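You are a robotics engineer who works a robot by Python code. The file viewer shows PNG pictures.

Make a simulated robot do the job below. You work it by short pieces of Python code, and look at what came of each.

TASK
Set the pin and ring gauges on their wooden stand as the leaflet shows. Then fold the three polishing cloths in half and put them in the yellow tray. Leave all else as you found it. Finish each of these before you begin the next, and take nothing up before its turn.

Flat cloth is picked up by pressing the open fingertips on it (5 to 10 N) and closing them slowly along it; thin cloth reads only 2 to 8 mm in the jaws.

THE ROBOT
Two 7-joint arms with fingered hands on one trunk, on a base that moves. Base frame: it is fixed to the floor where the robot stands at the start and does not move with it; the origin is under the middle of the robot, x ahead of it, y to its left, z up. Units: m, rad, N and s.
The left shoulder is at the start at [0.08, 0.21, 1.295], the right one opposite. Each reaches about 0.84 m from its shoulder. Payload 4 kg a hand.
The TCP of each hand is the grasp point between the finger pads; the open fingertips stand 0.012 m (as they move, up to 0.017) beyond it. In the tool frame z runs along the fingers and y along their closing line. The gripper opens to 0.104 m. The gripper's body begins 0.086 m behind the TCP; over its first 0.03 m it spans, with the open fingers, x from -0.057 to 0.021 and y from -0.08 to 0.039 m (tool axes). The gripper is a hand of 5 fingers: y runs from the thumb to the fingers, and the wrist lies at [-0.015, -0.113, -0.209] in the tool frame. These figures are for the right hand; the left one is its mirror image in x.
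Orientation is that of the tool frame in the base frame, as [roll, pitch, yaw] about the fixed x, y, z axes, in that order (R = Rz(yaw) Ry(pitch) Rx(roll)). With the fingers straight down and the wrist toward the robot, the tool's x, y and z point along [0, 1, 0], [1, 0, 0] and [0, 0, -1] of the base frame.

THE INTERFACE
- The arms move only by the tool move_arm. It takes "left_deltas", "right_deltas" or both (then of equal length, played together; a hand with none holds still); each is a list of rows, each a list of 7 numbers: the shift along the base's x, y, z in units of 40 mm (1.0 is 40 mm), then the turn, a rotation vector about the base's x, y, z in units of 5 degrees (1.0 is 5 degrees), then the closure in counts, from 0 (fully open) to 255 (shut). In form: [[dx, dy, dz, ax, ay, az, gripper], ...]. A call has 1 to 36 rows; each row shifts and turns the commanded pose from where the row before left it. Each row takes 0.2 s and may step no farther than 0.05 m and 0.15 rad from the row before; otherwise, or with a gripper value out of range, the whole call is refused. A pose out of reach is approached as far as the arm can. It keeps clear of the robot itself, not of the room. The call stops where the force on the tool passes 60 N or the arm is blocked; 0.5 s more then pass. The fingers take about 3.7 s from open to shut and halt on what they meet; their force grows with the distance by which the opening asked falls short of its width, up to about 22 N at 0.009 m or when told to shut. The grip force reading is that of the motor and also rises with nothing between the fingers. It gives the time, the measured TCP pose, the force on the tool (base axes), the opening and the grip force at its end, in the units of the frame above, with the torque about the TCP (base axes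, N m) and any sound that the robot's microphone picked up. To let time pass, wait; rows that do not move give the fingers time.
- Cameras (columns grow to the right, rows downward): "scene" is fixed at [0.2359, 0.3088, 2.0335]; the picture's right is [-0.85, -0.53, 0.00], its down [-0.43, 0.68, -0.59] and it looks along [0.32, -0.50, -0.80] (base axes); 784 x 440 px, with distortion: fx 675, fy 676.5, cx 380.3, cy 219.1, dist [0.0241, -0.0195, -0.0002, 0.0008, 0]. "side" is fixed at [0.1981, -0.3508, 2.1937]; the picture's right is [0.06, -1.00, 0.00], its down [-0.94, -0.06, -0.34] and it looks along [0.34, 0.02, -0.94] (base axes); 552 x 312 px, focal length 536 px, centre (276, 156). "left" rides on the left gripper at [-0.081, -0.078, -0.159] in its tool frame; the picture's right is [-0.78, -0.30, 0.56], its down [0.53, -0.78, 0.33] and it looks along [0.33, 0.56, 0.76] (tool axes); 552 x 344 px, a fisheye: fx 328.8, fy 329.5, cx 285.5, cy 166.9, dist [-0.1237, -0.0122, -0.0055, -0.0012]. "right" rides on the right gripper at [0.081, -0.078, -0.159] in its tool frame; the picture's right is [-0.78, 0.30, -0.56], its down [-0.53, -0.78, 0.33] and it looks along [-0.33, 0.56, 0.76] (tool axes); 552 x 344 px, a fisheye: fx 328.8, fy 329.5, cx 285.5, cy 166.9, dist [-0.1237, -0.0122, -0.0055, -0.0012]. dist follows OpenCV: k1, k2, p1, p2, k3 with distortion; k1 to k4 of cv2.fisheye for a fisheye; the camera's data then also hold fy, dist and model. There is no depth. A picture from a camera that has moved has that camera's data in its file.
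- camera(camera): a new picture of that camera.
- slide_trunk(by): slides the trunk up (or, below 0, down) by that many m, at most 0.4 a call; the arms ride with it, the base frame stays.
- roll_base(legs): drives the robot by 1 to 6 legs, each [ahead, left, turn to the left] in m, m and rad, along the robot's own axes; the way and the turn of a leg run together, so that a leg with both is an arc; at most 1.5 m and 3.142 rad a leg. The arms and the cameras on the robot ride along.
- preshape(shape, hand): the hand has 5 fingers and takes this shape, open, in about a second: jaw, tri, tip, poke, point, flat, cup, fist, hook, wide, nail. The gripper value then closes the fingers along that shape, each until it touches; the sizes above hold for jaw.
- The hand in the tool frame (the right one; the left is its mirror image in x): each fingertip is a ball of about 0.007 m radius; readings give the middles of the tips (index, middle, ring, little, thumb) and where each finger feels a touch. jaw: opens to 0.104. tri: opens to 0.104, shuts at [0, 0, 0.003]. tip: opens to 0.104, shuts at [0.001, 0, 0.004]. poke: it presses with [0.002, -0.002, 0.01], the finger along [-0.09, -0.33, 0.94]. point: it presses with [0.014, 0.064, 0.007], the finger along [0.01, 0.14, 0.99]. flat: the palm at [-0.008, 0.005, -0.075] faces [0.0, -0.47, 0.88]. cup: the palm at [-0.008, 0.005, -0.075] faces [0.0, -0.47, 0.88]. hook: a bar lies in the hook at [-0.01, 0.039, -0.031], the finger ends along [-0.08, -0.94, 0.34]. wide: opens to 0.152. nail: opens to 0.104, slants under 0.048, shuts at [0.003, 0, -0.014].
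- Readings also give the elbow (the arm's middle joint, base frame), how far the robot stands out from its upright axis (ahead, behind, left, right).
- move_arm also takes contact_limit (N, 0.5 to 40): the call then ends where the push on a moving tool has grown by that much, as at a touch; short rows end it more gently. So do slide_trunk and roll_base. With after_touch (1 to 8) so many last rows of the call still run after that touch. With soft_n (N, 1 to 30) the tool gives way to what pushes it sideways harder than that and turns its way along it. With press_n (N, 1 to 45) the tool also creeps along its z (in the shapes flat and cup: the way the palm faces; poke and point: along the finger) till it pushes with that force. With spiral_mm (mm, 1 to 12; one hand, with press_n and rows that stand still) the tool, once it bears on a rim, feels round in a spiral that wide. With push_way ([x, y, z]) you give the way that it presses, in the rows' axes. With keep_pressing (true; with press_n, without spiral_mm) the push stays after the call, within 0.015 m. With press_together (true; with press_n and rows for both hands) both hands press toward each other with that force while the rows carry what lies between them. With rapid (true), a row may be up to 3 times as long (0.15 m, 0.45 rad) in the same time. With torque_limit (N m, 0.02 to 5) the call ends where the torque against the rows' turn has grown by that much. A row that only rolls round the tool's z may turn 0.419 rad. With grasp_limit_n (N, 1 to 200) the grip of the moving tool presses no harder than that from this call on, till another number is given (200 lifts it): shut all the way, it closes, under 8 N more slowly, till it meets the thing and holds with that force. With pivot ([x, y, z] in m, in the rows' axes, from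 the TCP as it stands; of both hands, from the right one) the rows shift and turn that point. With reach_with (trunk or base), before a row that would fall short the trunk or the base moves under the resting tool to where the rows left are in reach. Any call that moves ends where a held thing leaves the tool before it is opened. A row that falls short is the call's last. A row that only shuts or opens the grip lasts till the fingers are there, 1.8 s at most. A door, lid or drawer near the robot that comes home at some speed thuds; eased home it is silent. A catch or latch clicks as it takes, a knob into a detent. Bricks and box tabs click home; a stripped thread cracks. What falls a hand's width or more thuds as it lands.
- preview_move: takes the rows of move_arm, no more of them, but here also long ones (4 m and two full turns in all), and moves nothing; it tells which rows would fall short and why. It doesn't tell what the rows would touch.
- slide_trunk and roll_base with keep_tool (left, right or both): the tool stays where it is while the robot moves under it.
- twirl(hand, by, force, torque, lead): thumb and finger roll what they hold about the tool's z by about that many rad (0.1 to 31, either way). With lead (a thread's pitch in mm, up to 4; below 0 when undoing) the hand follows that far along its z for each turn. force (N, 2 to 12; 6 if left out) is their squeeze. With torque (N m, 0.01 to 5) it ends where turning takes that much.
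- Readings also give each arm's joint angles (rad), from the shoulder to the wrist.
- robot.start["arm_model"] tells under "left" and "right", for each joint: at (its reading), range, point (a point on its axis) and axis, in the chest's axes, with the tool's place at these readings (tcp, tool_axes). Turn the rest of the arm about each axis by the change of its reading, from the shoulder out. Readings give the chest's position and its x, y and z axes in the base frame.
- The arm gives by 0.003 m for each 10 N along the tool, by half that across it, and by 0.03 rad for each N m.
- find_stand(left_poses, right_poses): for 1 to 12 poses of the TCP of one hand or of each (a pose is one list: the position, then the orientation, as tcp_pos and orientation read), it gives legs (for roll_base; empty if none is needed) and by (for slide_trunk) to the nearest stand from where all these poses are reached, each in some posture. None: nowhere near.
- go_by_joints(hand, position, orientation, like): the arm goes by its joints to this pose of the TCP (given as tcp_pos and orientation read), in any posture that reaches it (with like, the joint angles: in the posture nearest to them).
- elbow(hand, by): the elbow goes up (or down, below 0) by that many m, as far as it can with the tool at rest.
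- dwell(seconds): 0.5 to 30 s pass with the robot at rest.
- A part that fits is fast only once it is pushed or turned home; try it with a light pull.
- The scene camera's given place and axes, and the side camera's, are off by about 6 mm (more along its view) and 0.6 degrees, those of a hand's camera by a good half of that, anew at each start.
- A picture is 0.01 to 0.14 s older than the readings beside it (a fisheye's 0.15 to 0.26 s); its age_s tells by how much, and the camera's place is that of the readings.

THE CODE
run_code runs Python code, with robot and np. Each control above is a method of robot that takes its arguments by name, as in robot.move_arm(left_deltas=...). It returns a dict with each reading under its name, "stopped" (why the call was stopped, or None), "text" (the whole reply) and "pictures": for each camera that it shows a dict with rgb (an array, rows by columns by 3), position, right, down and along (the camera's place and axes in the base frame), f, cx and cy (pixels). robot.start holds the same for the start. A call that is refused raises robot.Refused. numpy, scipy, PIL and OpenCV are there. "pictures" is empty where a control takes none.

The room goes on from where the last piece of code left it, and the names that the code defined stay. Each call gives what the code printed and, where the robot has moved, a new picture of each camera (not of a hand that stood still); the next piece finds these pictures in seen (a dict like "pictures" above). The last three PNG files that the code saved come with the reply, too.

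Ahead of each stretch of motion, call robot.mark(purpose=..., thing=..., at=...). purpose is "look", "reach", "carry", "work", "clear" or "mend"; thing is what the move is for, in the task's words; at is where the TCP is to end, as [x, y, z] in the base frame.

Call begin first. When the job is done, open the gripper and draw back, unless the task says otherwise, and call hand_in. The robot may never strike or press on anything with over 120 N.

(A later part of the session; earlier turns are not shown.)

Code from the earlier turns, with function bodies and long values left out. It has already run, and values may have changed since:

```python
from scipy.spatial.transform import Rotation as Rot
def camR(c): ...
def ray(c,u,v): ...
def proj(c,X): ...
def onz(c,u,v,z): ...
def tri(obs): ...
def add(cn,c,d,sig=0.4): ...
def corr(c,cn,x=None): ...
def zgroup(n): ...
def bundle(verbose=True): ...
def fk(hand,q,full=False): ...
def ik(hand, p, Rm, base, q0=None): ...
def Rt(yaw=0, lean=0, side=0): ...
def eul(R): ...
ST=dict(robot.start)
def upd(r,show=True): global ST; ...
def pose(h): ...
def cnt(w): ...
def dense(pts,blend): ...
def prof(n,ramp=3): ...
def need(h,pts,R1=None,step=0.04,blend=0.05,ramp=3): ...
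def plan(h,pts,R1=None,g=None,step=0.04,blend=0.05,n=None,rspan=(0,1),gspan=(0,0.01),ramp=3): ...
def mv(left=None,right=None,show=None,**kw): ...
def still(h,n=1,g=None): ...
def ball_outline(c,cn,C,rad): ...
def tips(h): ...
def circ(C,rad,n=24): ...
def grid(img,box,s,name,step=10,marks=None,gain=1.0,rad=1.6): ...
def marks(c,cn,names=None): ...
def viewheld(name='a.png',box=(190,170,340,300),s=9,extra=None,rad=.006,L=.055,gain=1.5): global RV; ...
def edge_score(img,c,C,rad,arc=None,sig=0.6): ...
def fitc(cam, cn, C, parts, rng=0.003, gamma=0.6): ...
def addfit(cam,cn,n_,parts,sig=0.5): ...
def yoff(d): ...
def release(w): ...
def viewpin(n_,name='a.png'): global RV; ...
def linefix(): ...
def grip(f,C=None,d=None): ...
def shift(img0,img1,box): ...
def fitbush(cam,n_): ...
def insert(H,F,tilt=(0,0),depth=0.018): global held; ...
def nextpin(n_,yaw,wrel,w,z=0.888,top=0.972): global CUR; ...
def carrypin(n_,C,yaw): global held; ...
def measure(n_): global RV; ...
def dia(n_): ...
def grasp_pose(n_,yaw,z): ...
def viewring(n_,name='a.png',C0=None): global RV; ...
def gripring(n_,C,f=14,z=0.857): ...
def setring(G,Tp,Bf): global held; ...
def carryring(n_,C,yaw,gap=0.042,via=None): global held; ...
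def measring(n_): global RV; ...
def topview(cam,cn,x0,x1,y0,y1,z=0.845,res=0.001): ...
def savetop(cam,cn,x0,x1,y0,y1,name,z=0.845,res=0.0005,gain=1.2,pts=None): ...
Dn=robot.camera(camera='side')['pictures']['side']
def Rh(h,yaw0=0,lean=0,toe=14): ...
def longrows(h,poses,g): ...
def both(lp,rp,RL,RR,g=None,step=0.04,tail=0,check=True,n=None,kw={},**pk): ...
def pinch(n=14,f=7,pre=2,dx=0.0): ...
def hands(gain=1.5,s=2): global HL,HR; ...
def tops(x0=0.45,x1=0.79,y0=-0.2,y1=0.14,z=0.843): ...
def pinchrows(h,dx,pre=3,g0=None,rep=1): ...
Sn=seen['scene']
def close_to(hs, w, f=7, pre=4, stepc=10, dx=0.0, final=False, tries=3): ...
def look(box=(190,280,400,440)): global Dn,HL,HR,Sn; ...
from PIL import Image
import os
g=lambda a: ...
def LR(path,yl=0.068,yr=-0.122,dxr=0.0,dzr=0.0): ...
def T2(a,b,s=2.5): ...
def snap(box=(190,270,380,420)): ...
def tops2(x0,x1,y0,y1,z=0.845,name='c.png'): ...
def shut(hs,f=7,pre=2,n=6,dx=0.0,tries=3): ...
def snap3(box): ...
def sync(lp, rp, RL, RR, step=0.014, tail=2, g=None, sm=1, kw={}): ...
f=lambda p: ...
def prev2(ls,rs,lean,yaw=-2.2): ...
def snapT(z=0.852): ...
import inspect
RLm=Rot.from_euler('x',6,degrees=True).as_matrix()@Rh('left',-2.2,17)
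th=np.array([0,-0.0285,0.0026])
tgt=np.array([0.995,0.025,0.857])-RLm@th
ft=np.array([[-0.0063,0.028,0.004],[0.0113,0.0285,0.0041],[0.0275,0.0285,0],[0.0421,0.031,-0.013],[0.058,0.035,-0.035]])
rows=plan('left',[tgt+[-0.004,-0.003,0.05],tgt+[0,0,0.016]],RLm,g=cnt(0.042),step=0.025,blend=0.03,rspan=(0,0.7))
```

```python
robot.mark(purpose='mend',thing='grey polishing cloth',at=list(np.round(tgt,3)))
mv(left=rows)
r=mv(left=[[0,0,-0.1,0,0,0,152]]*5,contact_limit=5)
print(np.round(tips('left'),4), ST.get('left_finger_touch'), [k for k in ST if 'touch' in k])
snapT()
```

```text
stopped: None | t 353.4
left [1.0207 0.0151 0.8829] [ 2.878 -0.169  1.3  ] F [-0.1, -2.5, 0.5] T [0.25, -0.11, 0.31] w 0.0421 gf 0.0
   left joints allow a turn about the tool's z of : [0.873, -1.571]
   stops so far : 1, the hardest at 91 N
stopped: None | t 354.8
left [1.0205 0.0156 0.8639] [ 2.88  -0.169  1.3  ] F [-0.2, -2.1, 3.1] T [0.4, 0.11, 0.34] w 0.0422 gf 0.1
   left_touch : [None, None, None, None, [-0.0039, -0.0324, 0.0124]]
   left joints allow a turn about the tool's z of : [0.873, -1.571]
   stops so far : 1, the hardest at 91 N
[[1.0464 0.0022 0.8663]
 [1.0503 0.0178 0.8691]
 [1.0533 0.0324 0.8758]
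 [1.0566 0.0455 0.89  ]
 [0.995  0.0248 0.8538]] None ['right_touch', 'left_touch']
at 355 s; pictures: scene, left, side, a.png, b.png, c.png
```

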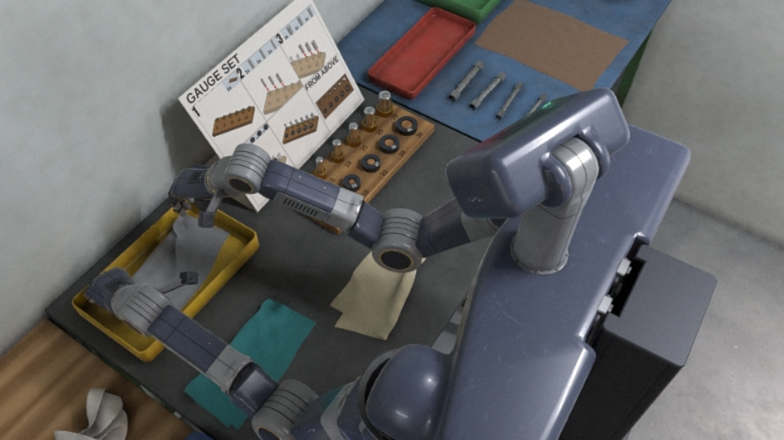

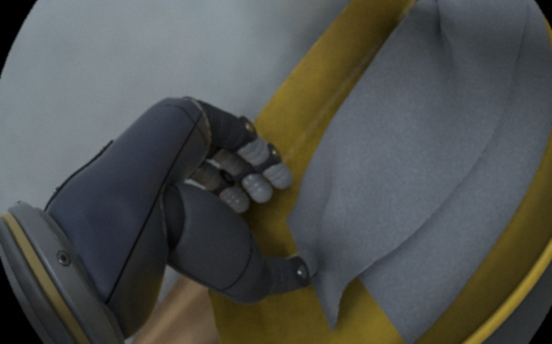

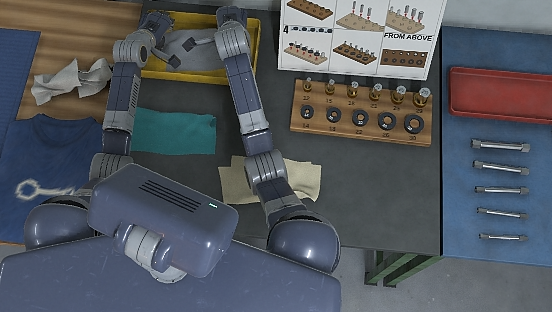

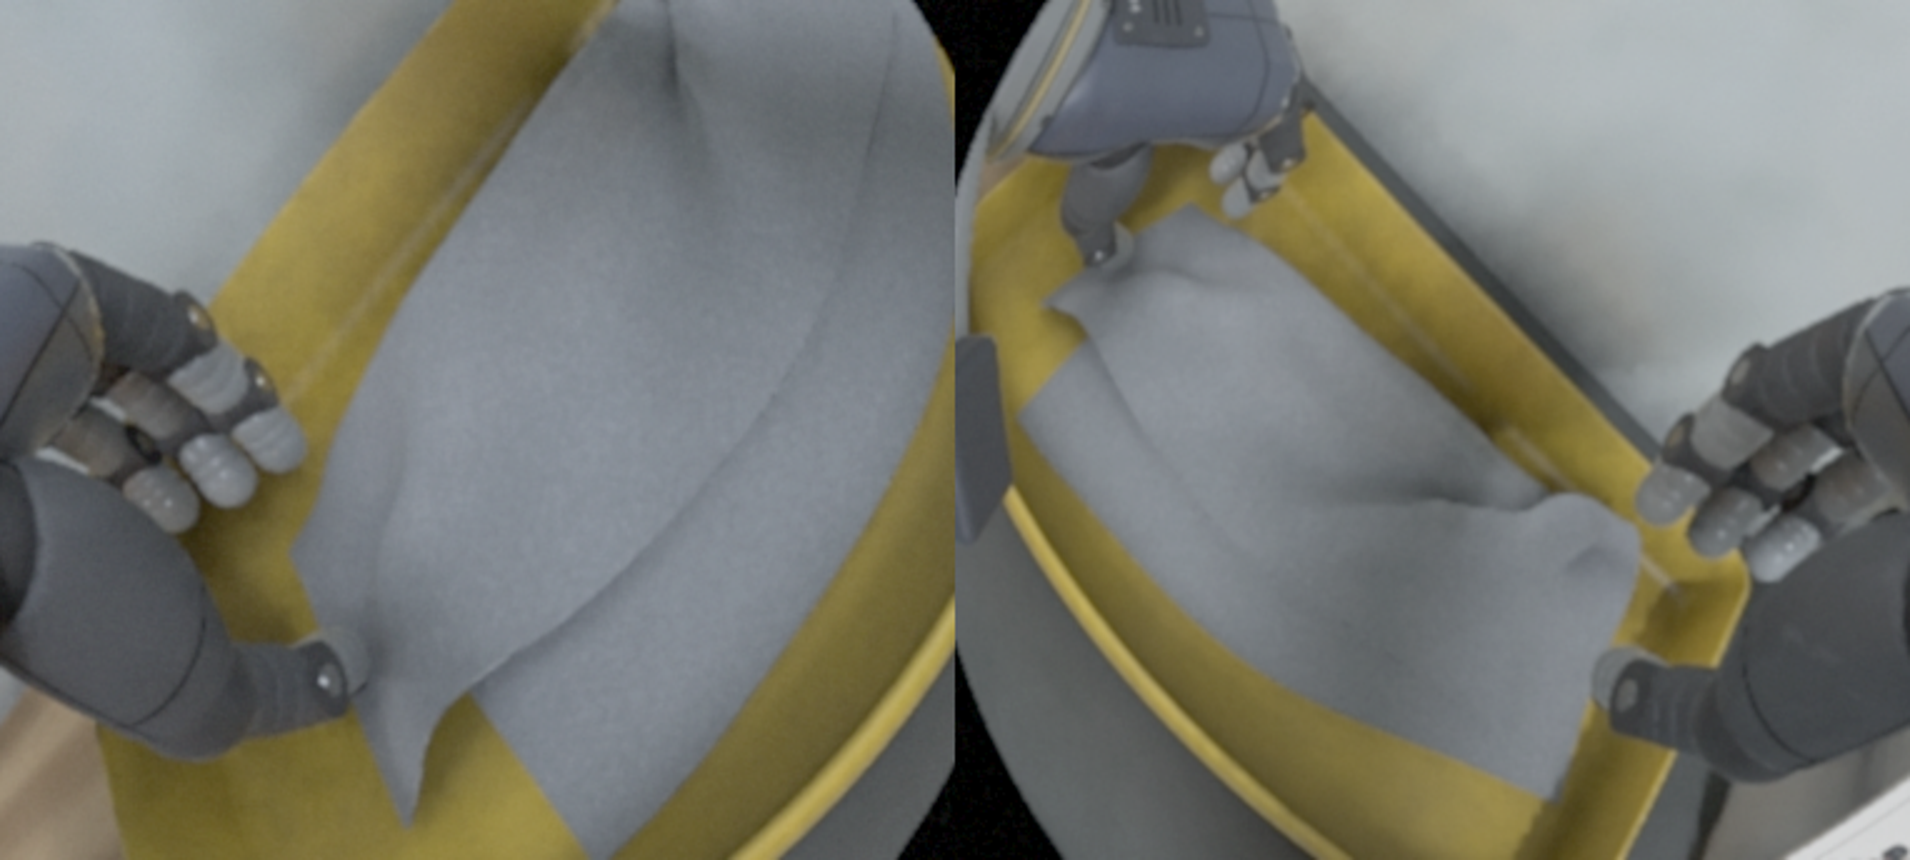

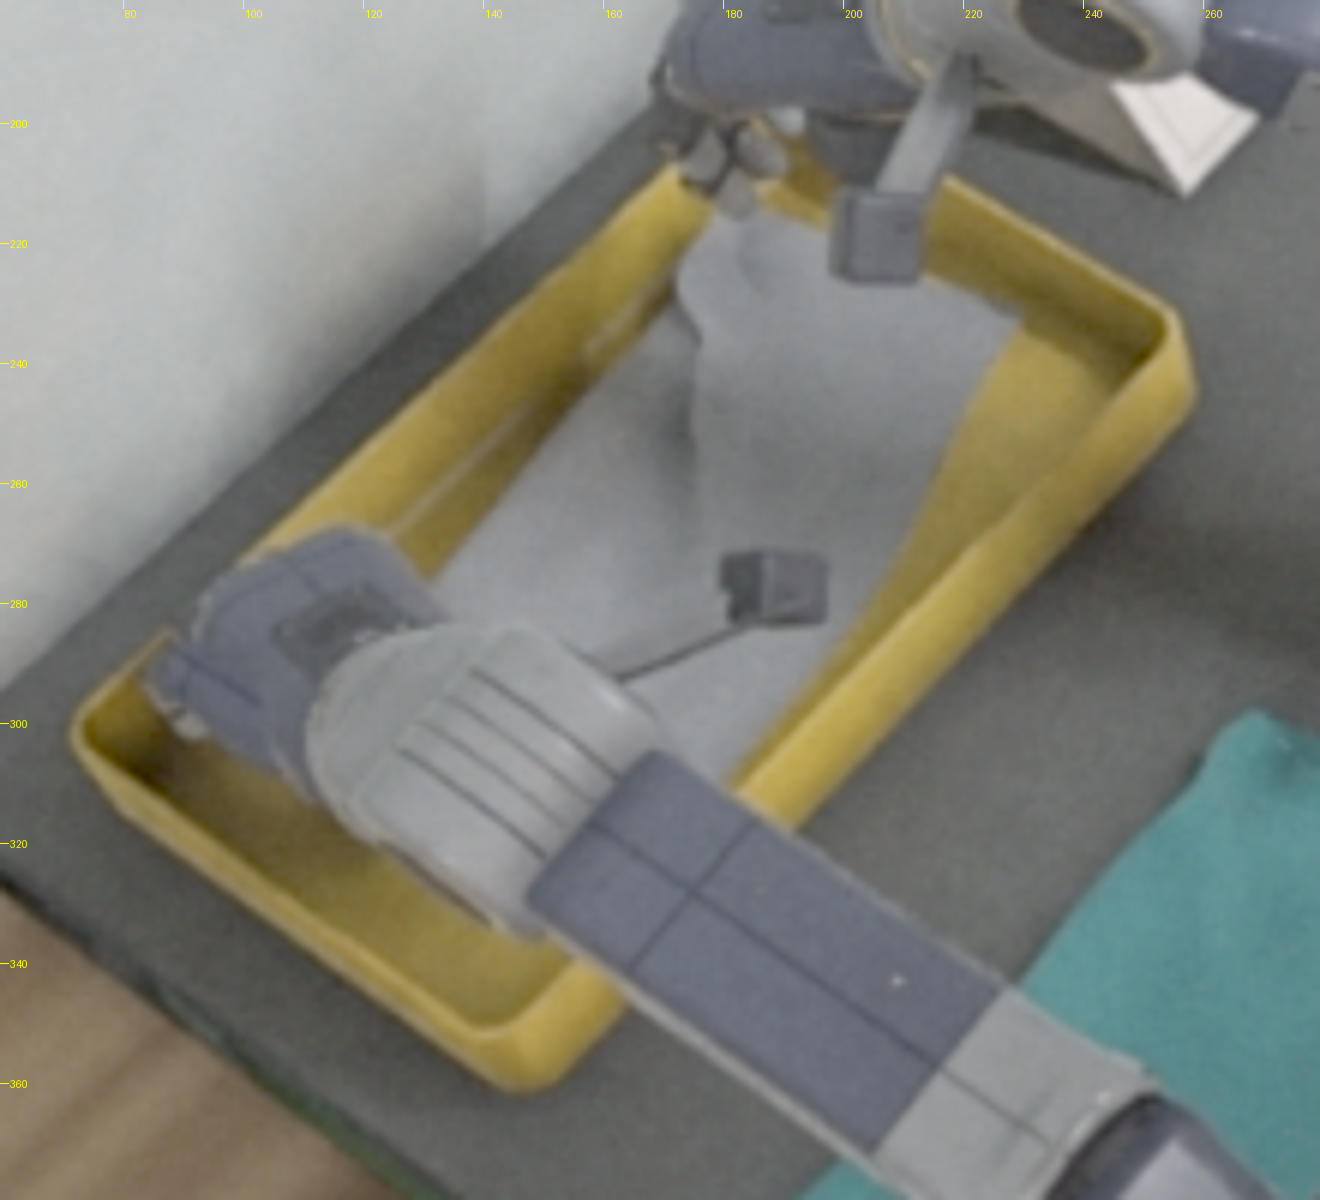

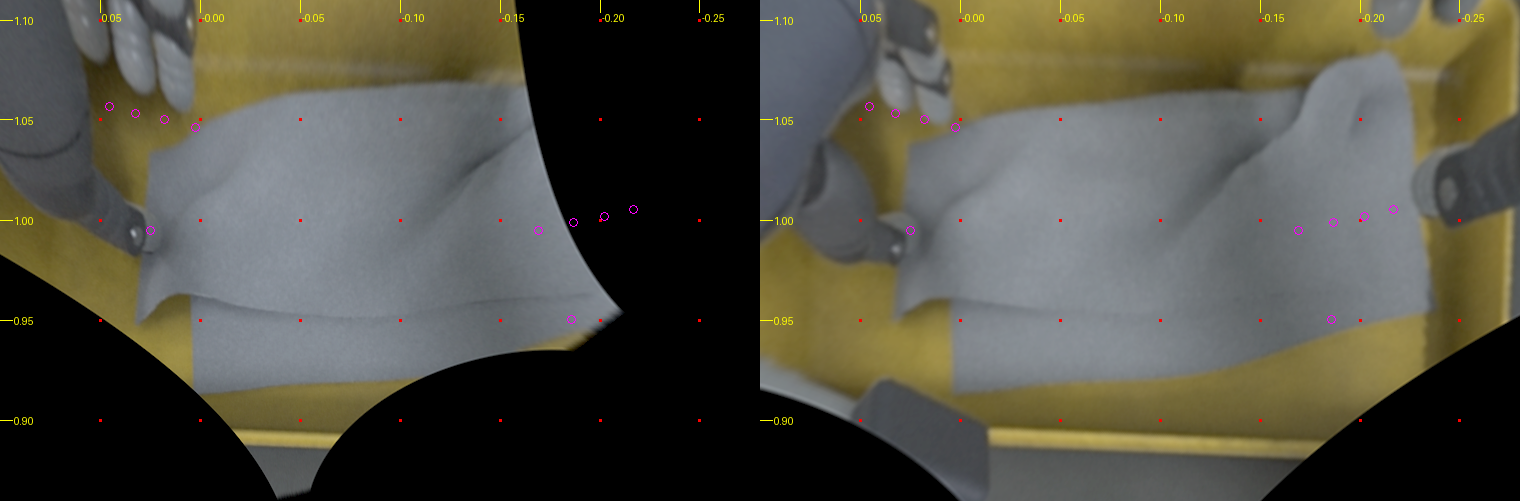

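```python
p,_=pose('left')
robot.mark(purpose='mend',thing='grey polishing cloth',at=list(np.round(p+[-0.04,-0.013,0],3)))
rows=plan('left',[p+[-0.04,-0.013,-0.0004]],None,n=8,ramp=2)
mv(left=rows)
print(np.round(tips('left'),4))
snapT()
```

```text
stopped: None | t 356.7
left [0.9813 0.003  0.8636] [ 2.878 -0.17   1.299] F [1.4, -1.6, 3.4] T [0.33, 0.17, 0.21] w 0.0428 gf 0.0
   left_touch : [None, None, None, None, [-0.0044, -0.0325, 0.0125]]
   left joints allow a turn about the tool's z of : [1.396, -1.745]
   stops so far : 1, the hardest at 91 N
[[ 1.0072 -0.0105  0.8661]
 [ 1.0111  0.0051  0.8688]
 [ 1.0141  0.0197  0.8756]
 [ 1.0174  0.0328  0.8898]
 [ 0.9558  0.0122  0.8535]]
at 357 s; pictures: scene, left, side, a.png, b.png, c.png
```

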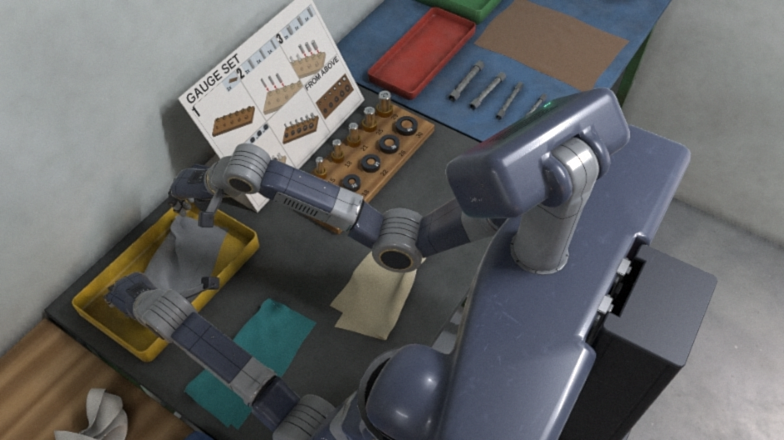

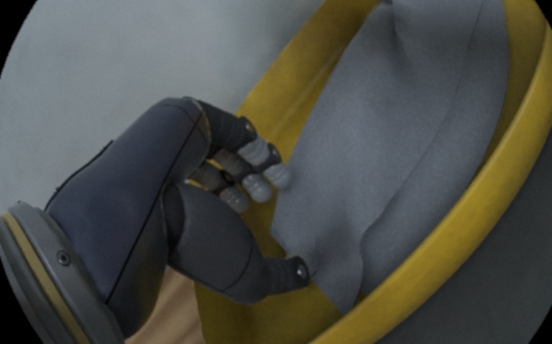

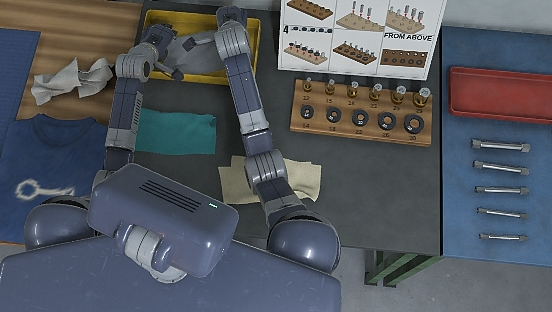

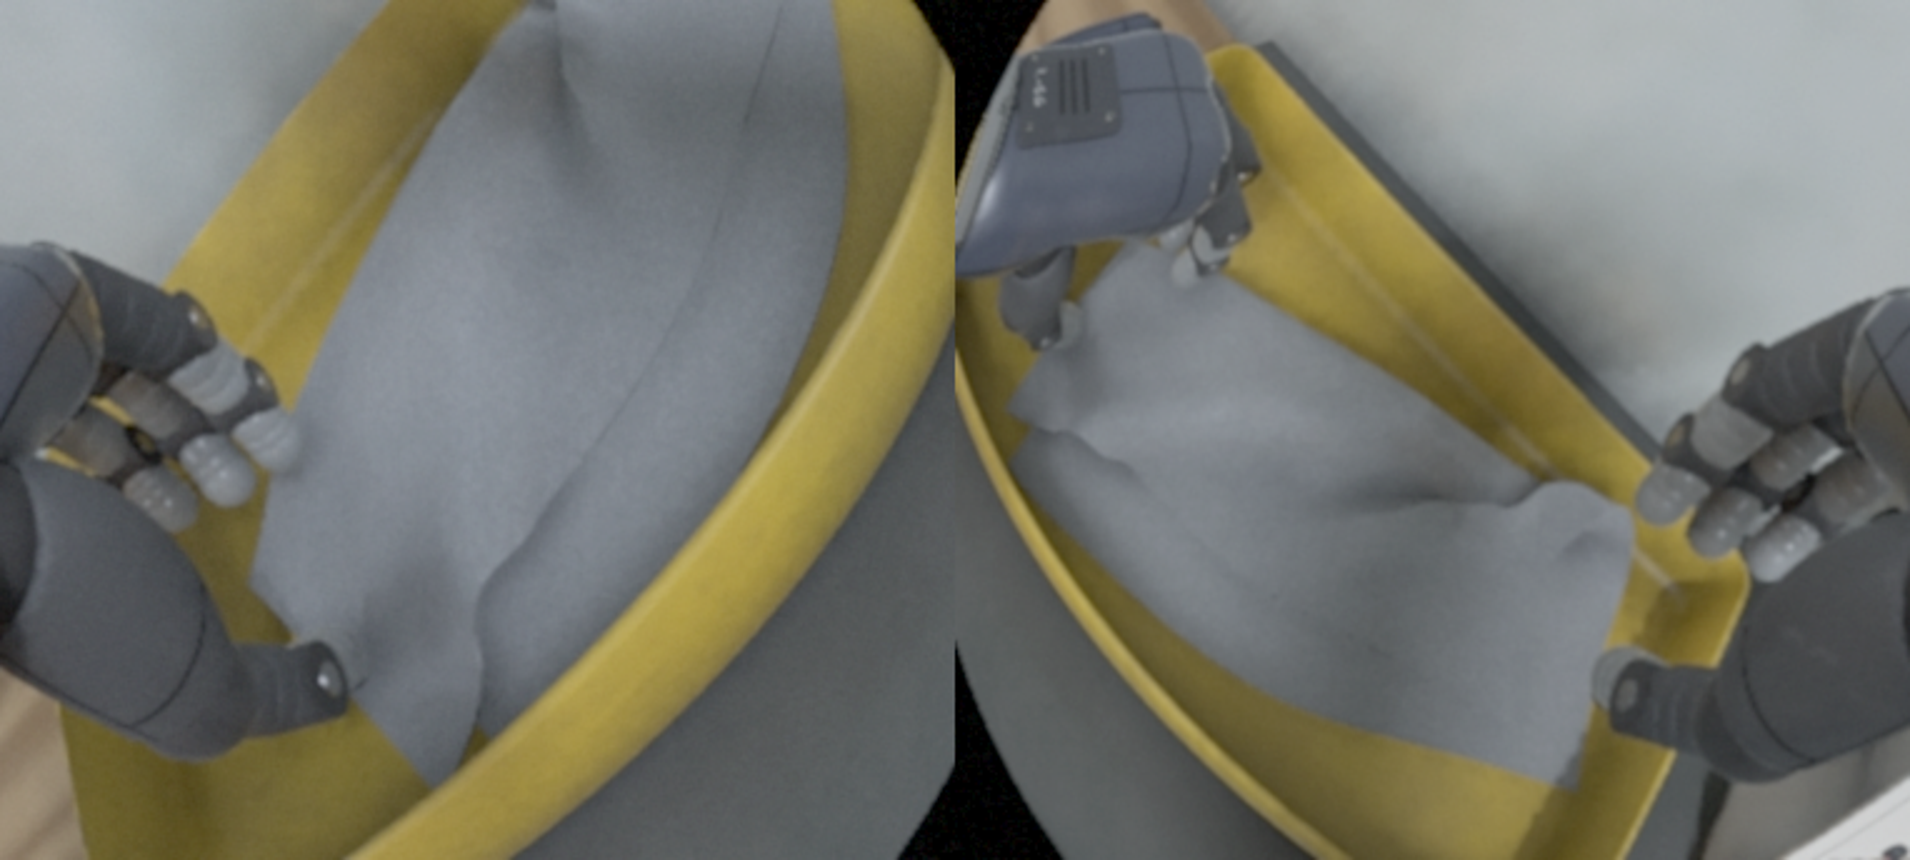

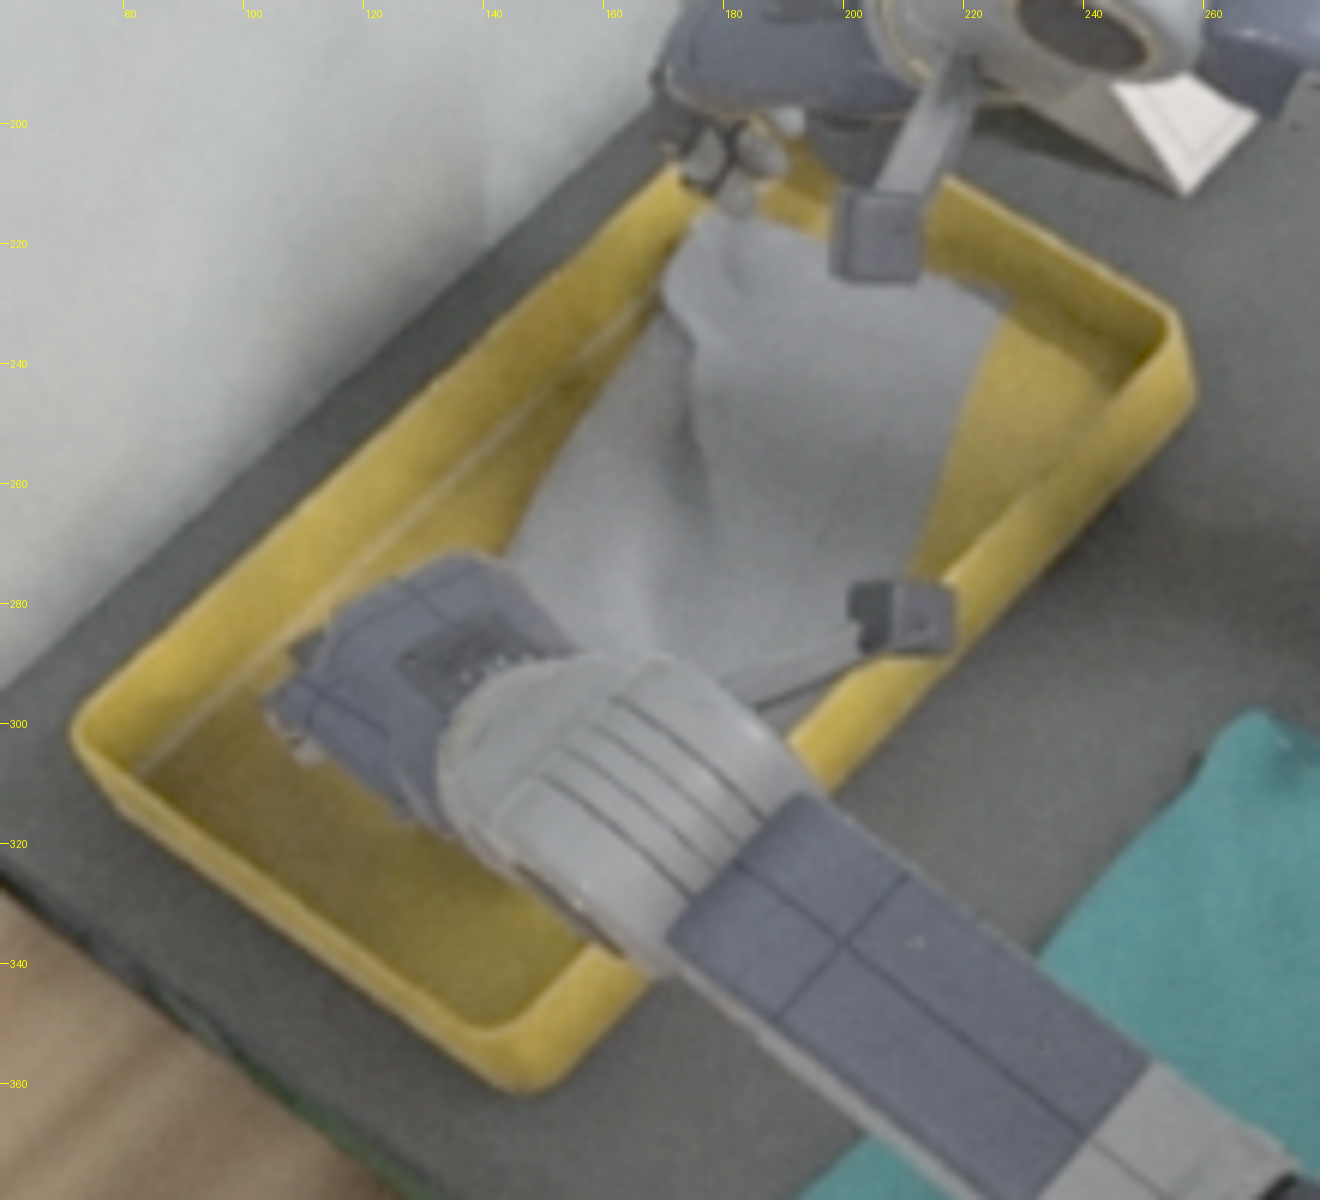

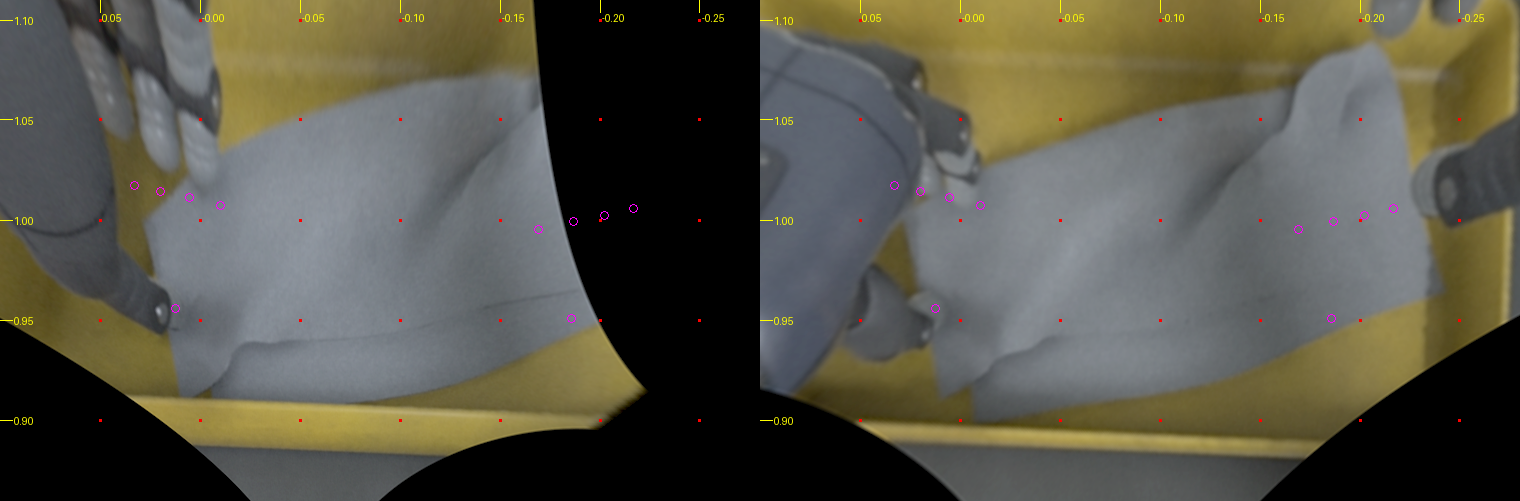

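```python
p,_=pose('left')
rows=plan('left',[p+[-0.008,0.001,0]],None,n=2,ramp=1)
lp=[p+[-0.008,0.001,0.075],np.array([0.785,0.062,0.94])]
rp=[np.array([0.785,-0.124,0.94])]
RL,RR=Rh('left',0,2),Rh('right',0,2)
t=robot.preview_move(left_deltas=longrows('left',[(lp[0],pose('left')[1]),(lp[1],RL),(lp[1]+[0,0,-0.09],RL)],152),right_deltas=longrows('right',[(pose('right')[0]+[-0.02,0,0],pose('right')[1]),(rp[0],RR),(rp[0]+[0,0,-0.09],RR)],152))['text']
print(t[:300])
if t.startswith('every row'):
    mv(left=rows)
    robot.mark(purpose='reach',thing='teal polishing cloth',at=[0.785,0.062,0.856])
    both(lp,rp,RL,RR,g=cnt(0.045),step=0.03,blend=0.04,rspan=(0.15,0.95),gspan=(0.3,0.8))
    snap((60,180,380,440)); tops2(0.64,1.11,-0.28,0.14,z=0.848)
```

```text
every row is in reach
left fingertips at the last pose, as now bent (base frame): [[0.81, 0.05, 0.846], [0.815, 0.066, 0.846], [0.818, 0.082, 0.85], [0.824, 0.095, 0.862], [0.757, 0.069, 0.845]]
right fingertips at the last pose, as now bent (base frame): [[0.805, -0.112, 0.847], [0.81, -0.129, 0.84
stopped: None | t 357.6
left [0.9728 0.0031 0.8645] [ 2.878 -0.17   1.299] F [2.7, -2.7, 3.6] T [0.33, 0.18, 0.25] w 0.0406 gf 0.0
   left_touch : [None, None, None, None, [-0.0044, -0.0323, 0.0121]]
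   left joints allow a turn about the tool's z of : [1.396, -1.92]
   stops so far : 1, the hardest at 91 N
stopped: None | t 360.5
left [0.7849 0.0634 0.938 ] [ 3.107 -0.009  1.325] F [1.0, -1.4, 0.0] T [0.11, 0.07, 0.14] w 0.044 gf 0.0
right [ 0.7855 -0.1232  0.9394] [3.103 0.009 1.817] F [0.7, -0.3, 1.5] T [0.13, 0.19, 0.06] w 0.0438 gf 0.1
   left joints allow a turn about the tool's z of : [3.316, -2.443]
   right joints allow a turn about the tool's z of : [2.269, -2.793]
   stops so far : 1, the hardest at 91 N
at 360 s; pictures: scene, right, left, side, a.png, b.png, c.png
```

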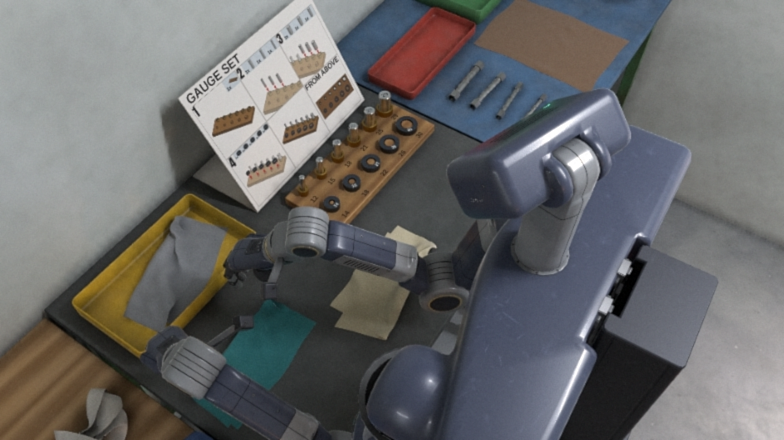

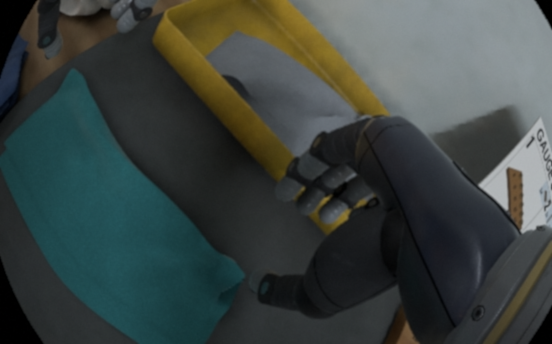

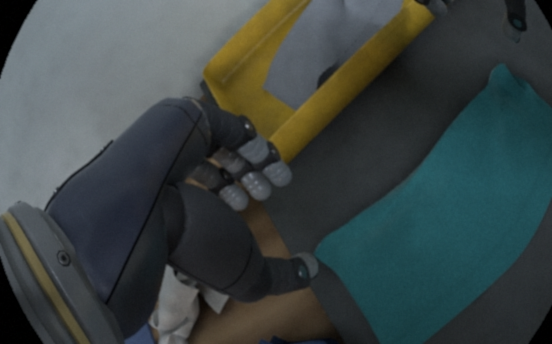

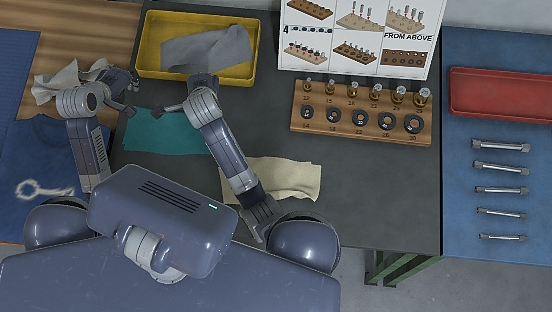

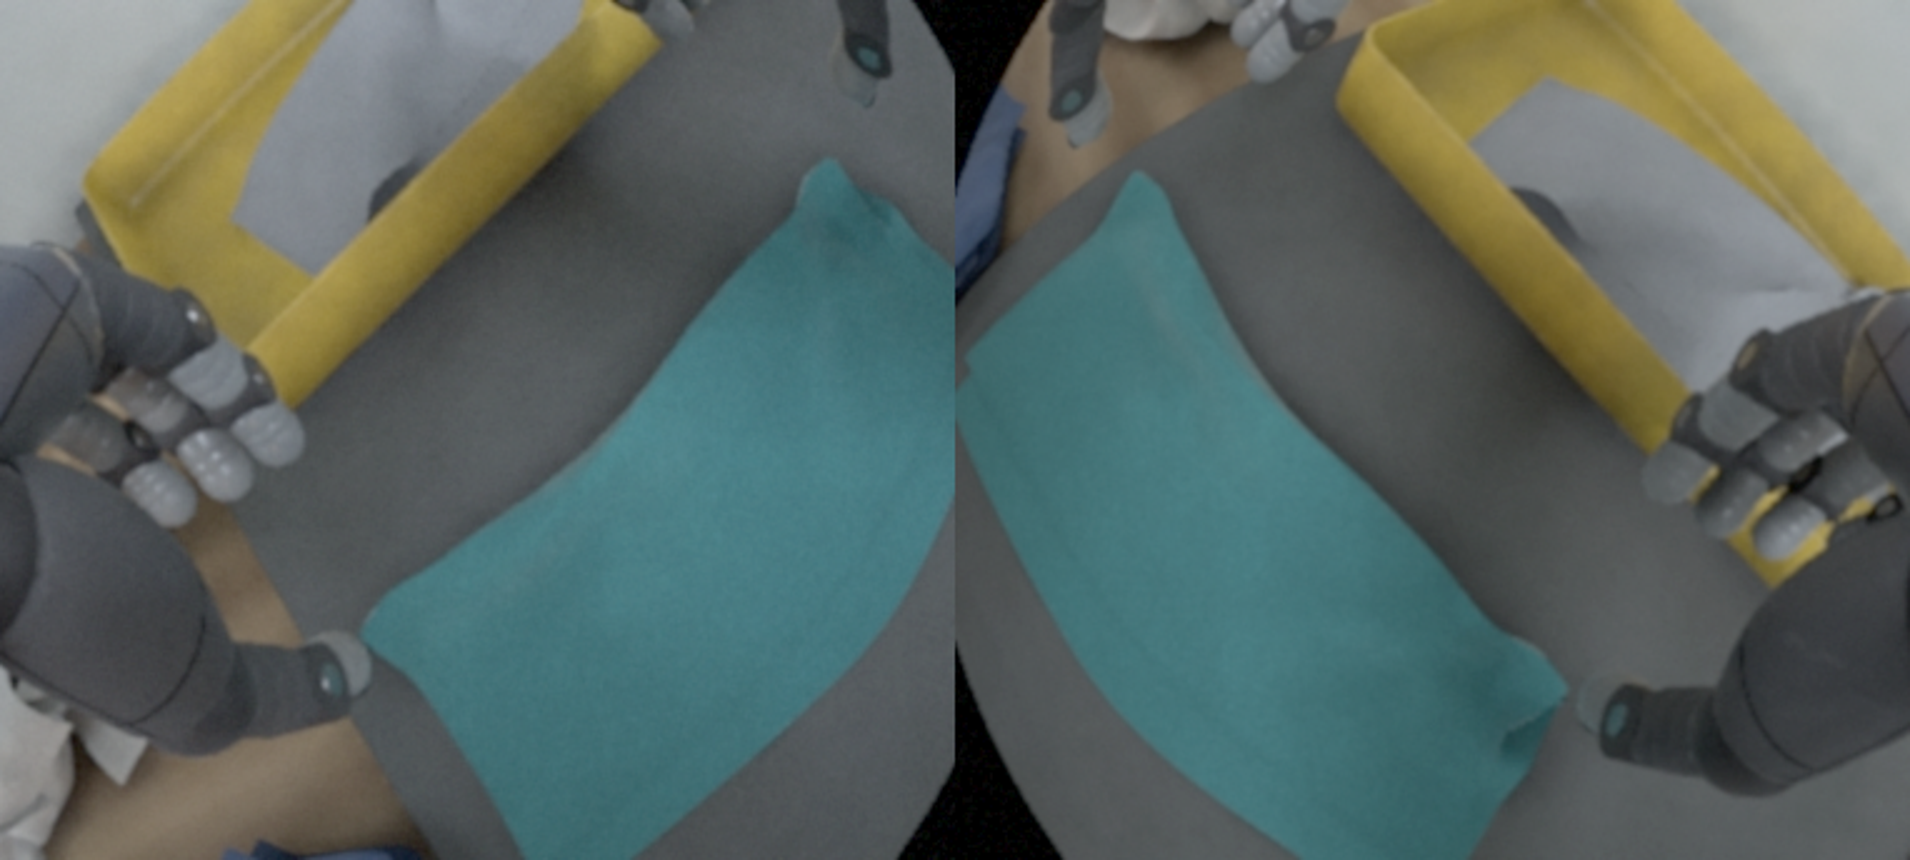

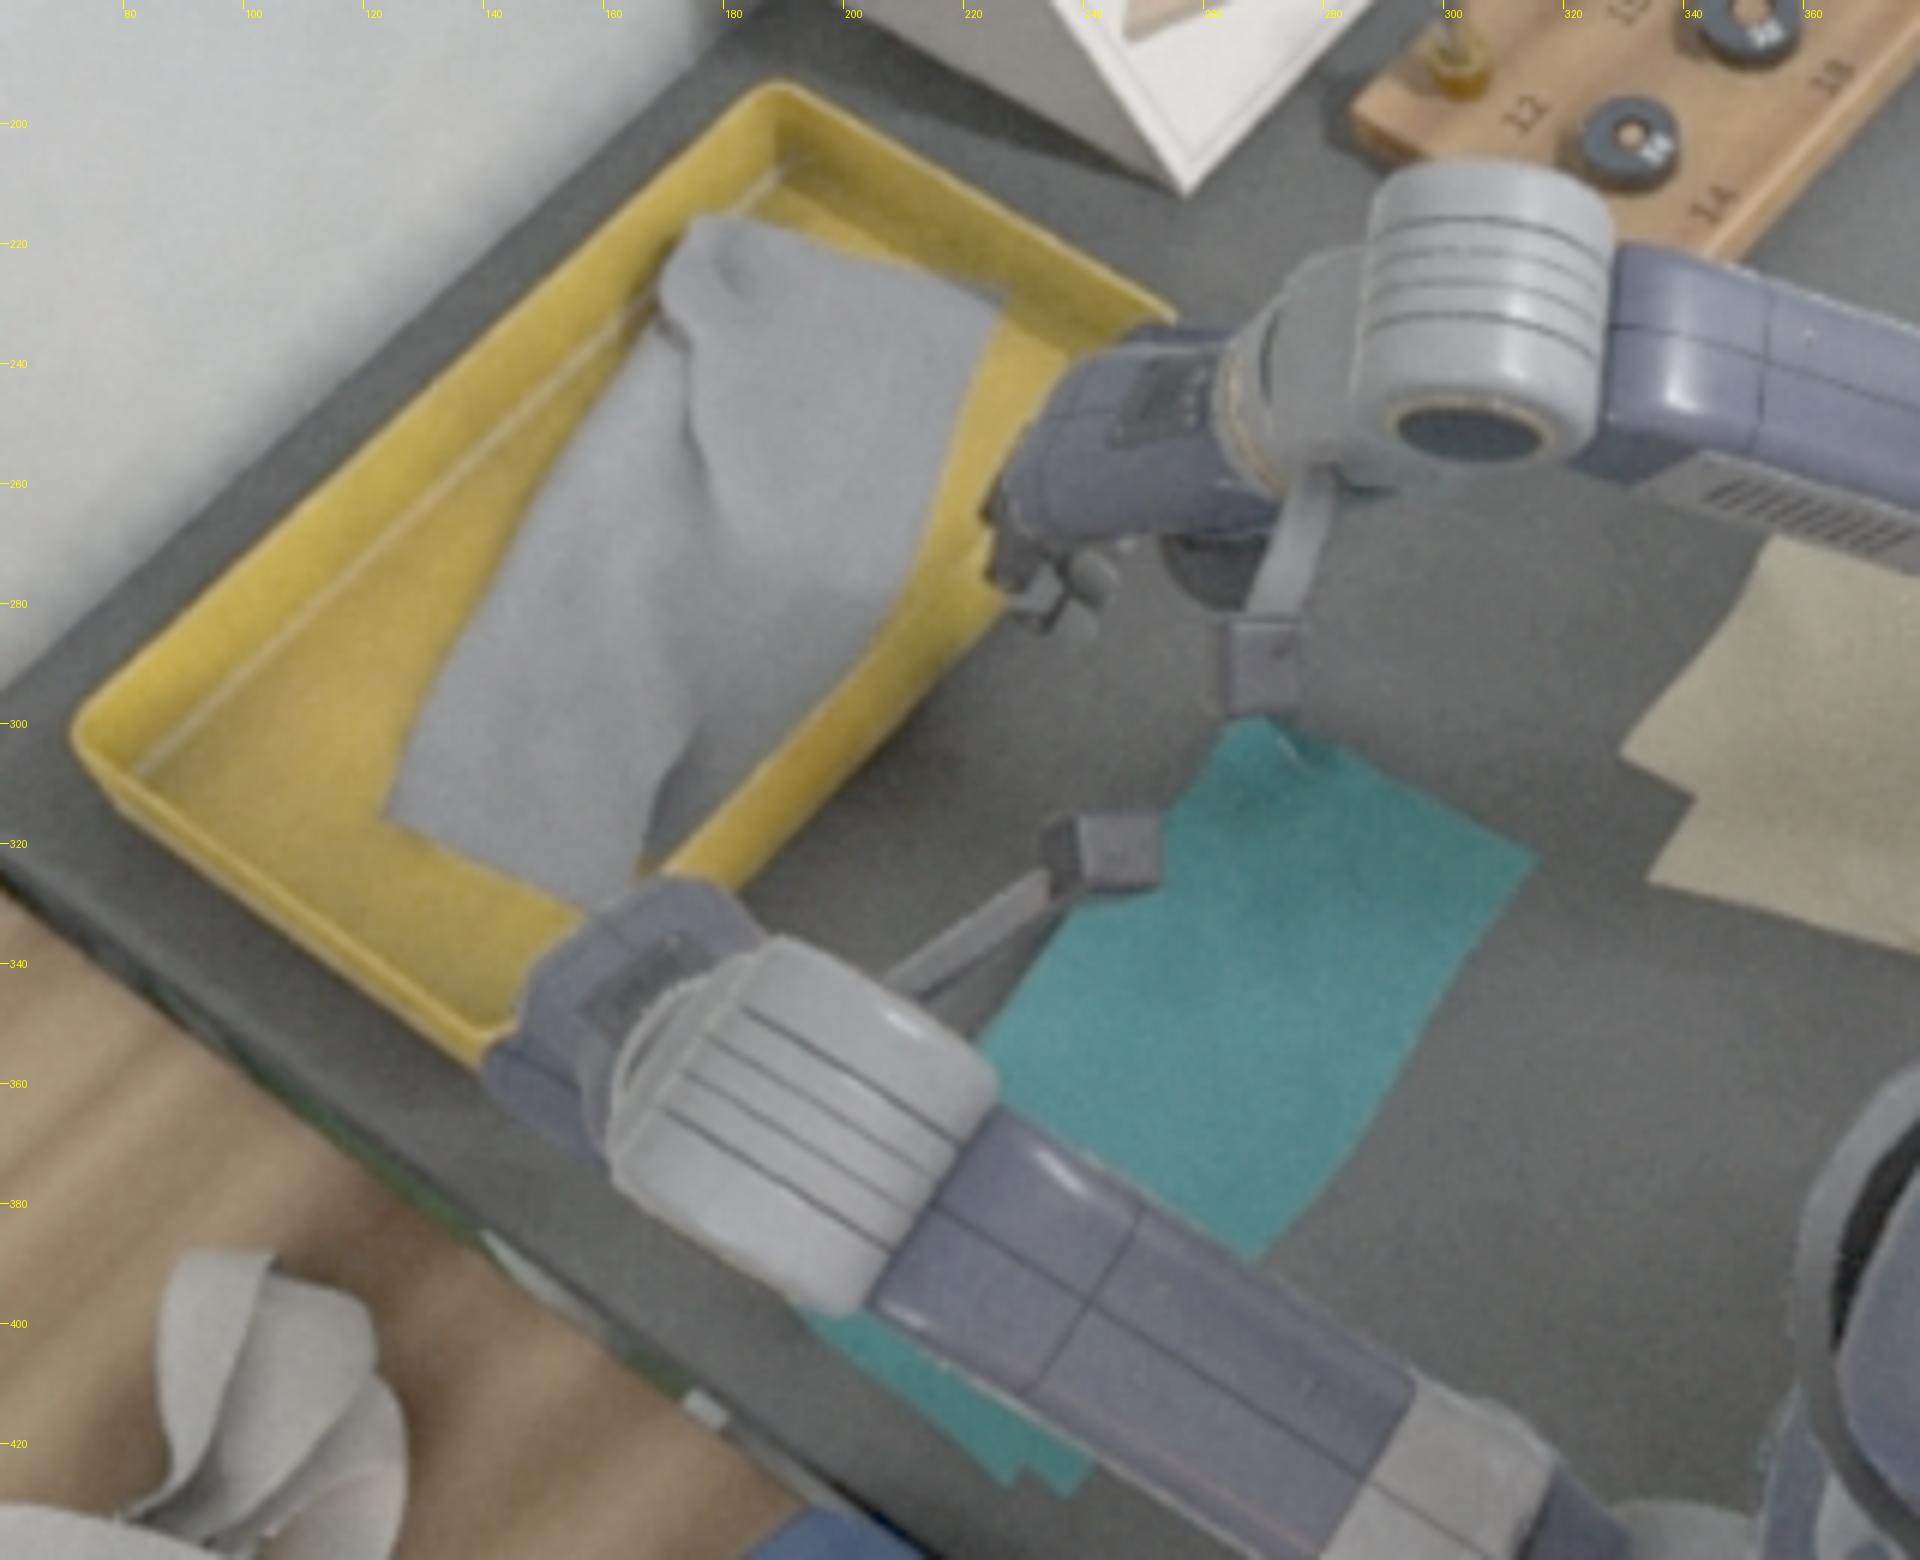

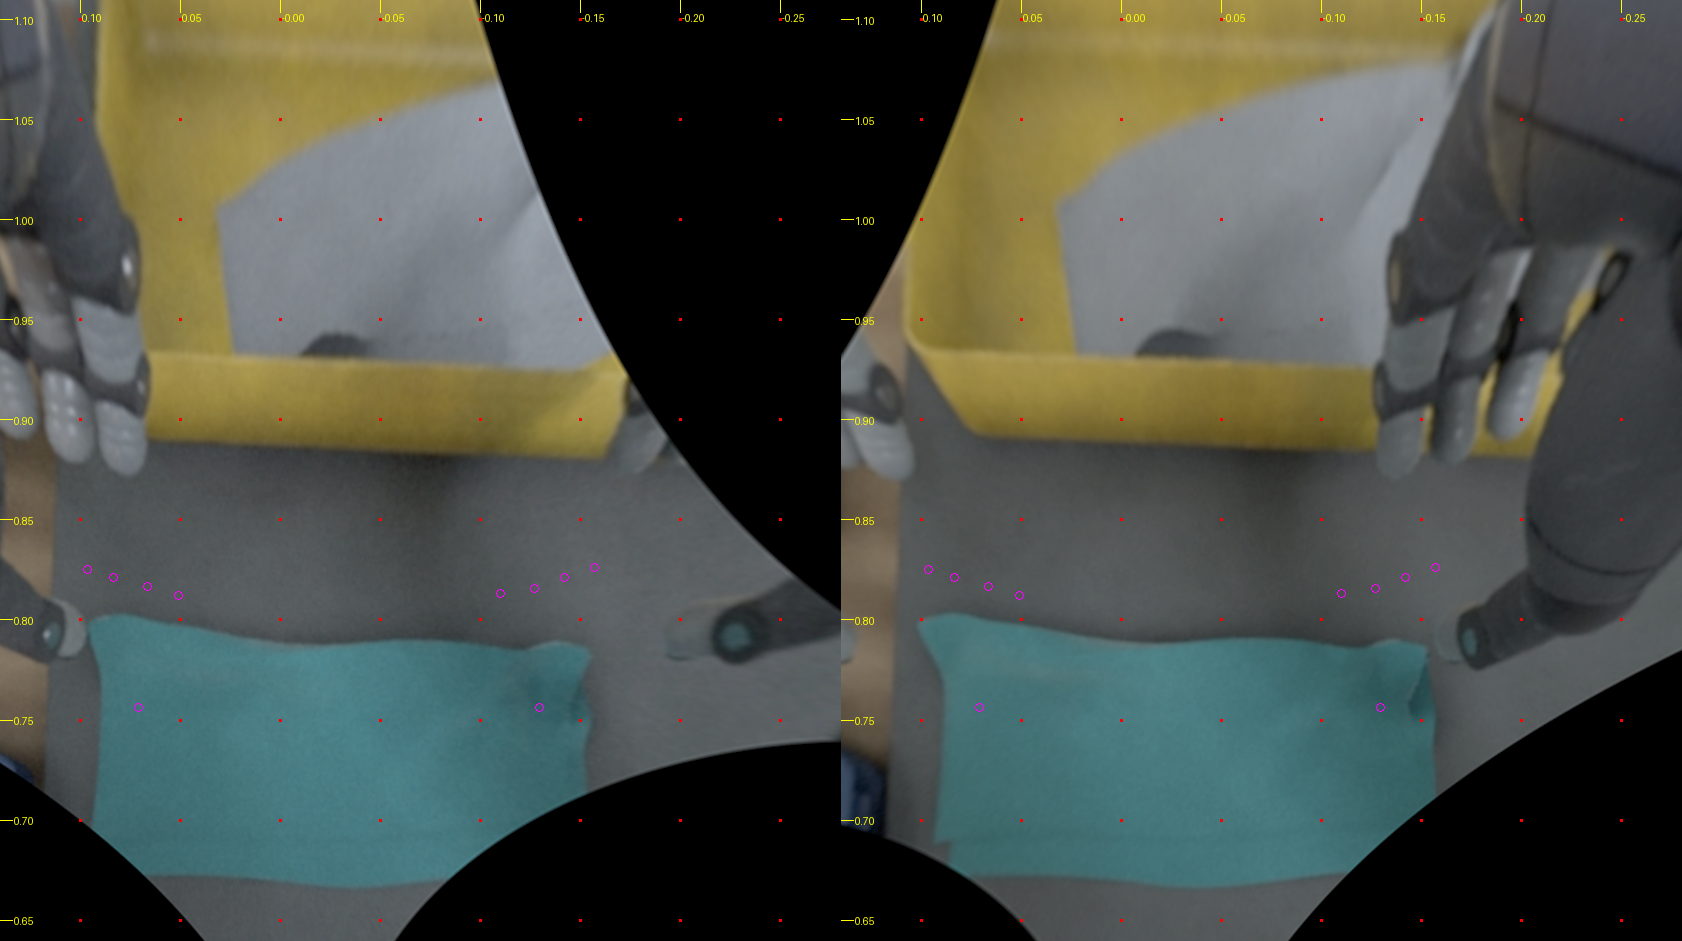

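```python
savetop(Sn,'scene',0.86,1.11,-0.28,0.10,'t1.png',z=0.85,gain=1.5); savetop(Dn,'side',0.86,1.11,-0.28,0.10,'t2.png',z=0.85,gain=1.5)
Image.fromarray(np.hstack([np.array(Image.open('t1.png')),np.array(Image.open('t2.png'))])).save('c.png'); os.remove('t1.png'); os.remove('t2.png')
grid(HL['rgb'],(300,40,552,300),5,'a.png',gain=2.6,step=20)
grid(HR['rgb'],(0,50,280,344),4,'b.png',gain=2.6,step=20)
for nm,a,b in [('Ltip',(363+425,630),(1138-955,170)),('Rtip',(830+425,158),(1568-955,690)),('Rb',(803+425,185),(1535-955,645)),('Rc',(885+425,200),(1540-955,750)),('greytip',(232+425,218),(1548-955,77))]:
    print(nm,T2(a,b))
```

```text
Ltip (array([0.7884, 0.086 , 0.8707]), array([0.85, 0.77]))
Rtip (array([ 0.7832, -0.151 ,  0.8529]), array([0.79, 0.84]))
Rb (array([ 0.7886, -0.1332,  0.8499]), array([1.52, 1.61]))
Rc (array([ 0.7593, -0.1577,  0.8443]), array([3.12, 3.35]))
greytip (array([1.0058, 0.0312, 0.8487]), array([0.63, 0.59]))
at 360 s; pictures: c.png, a.png, b.png
```

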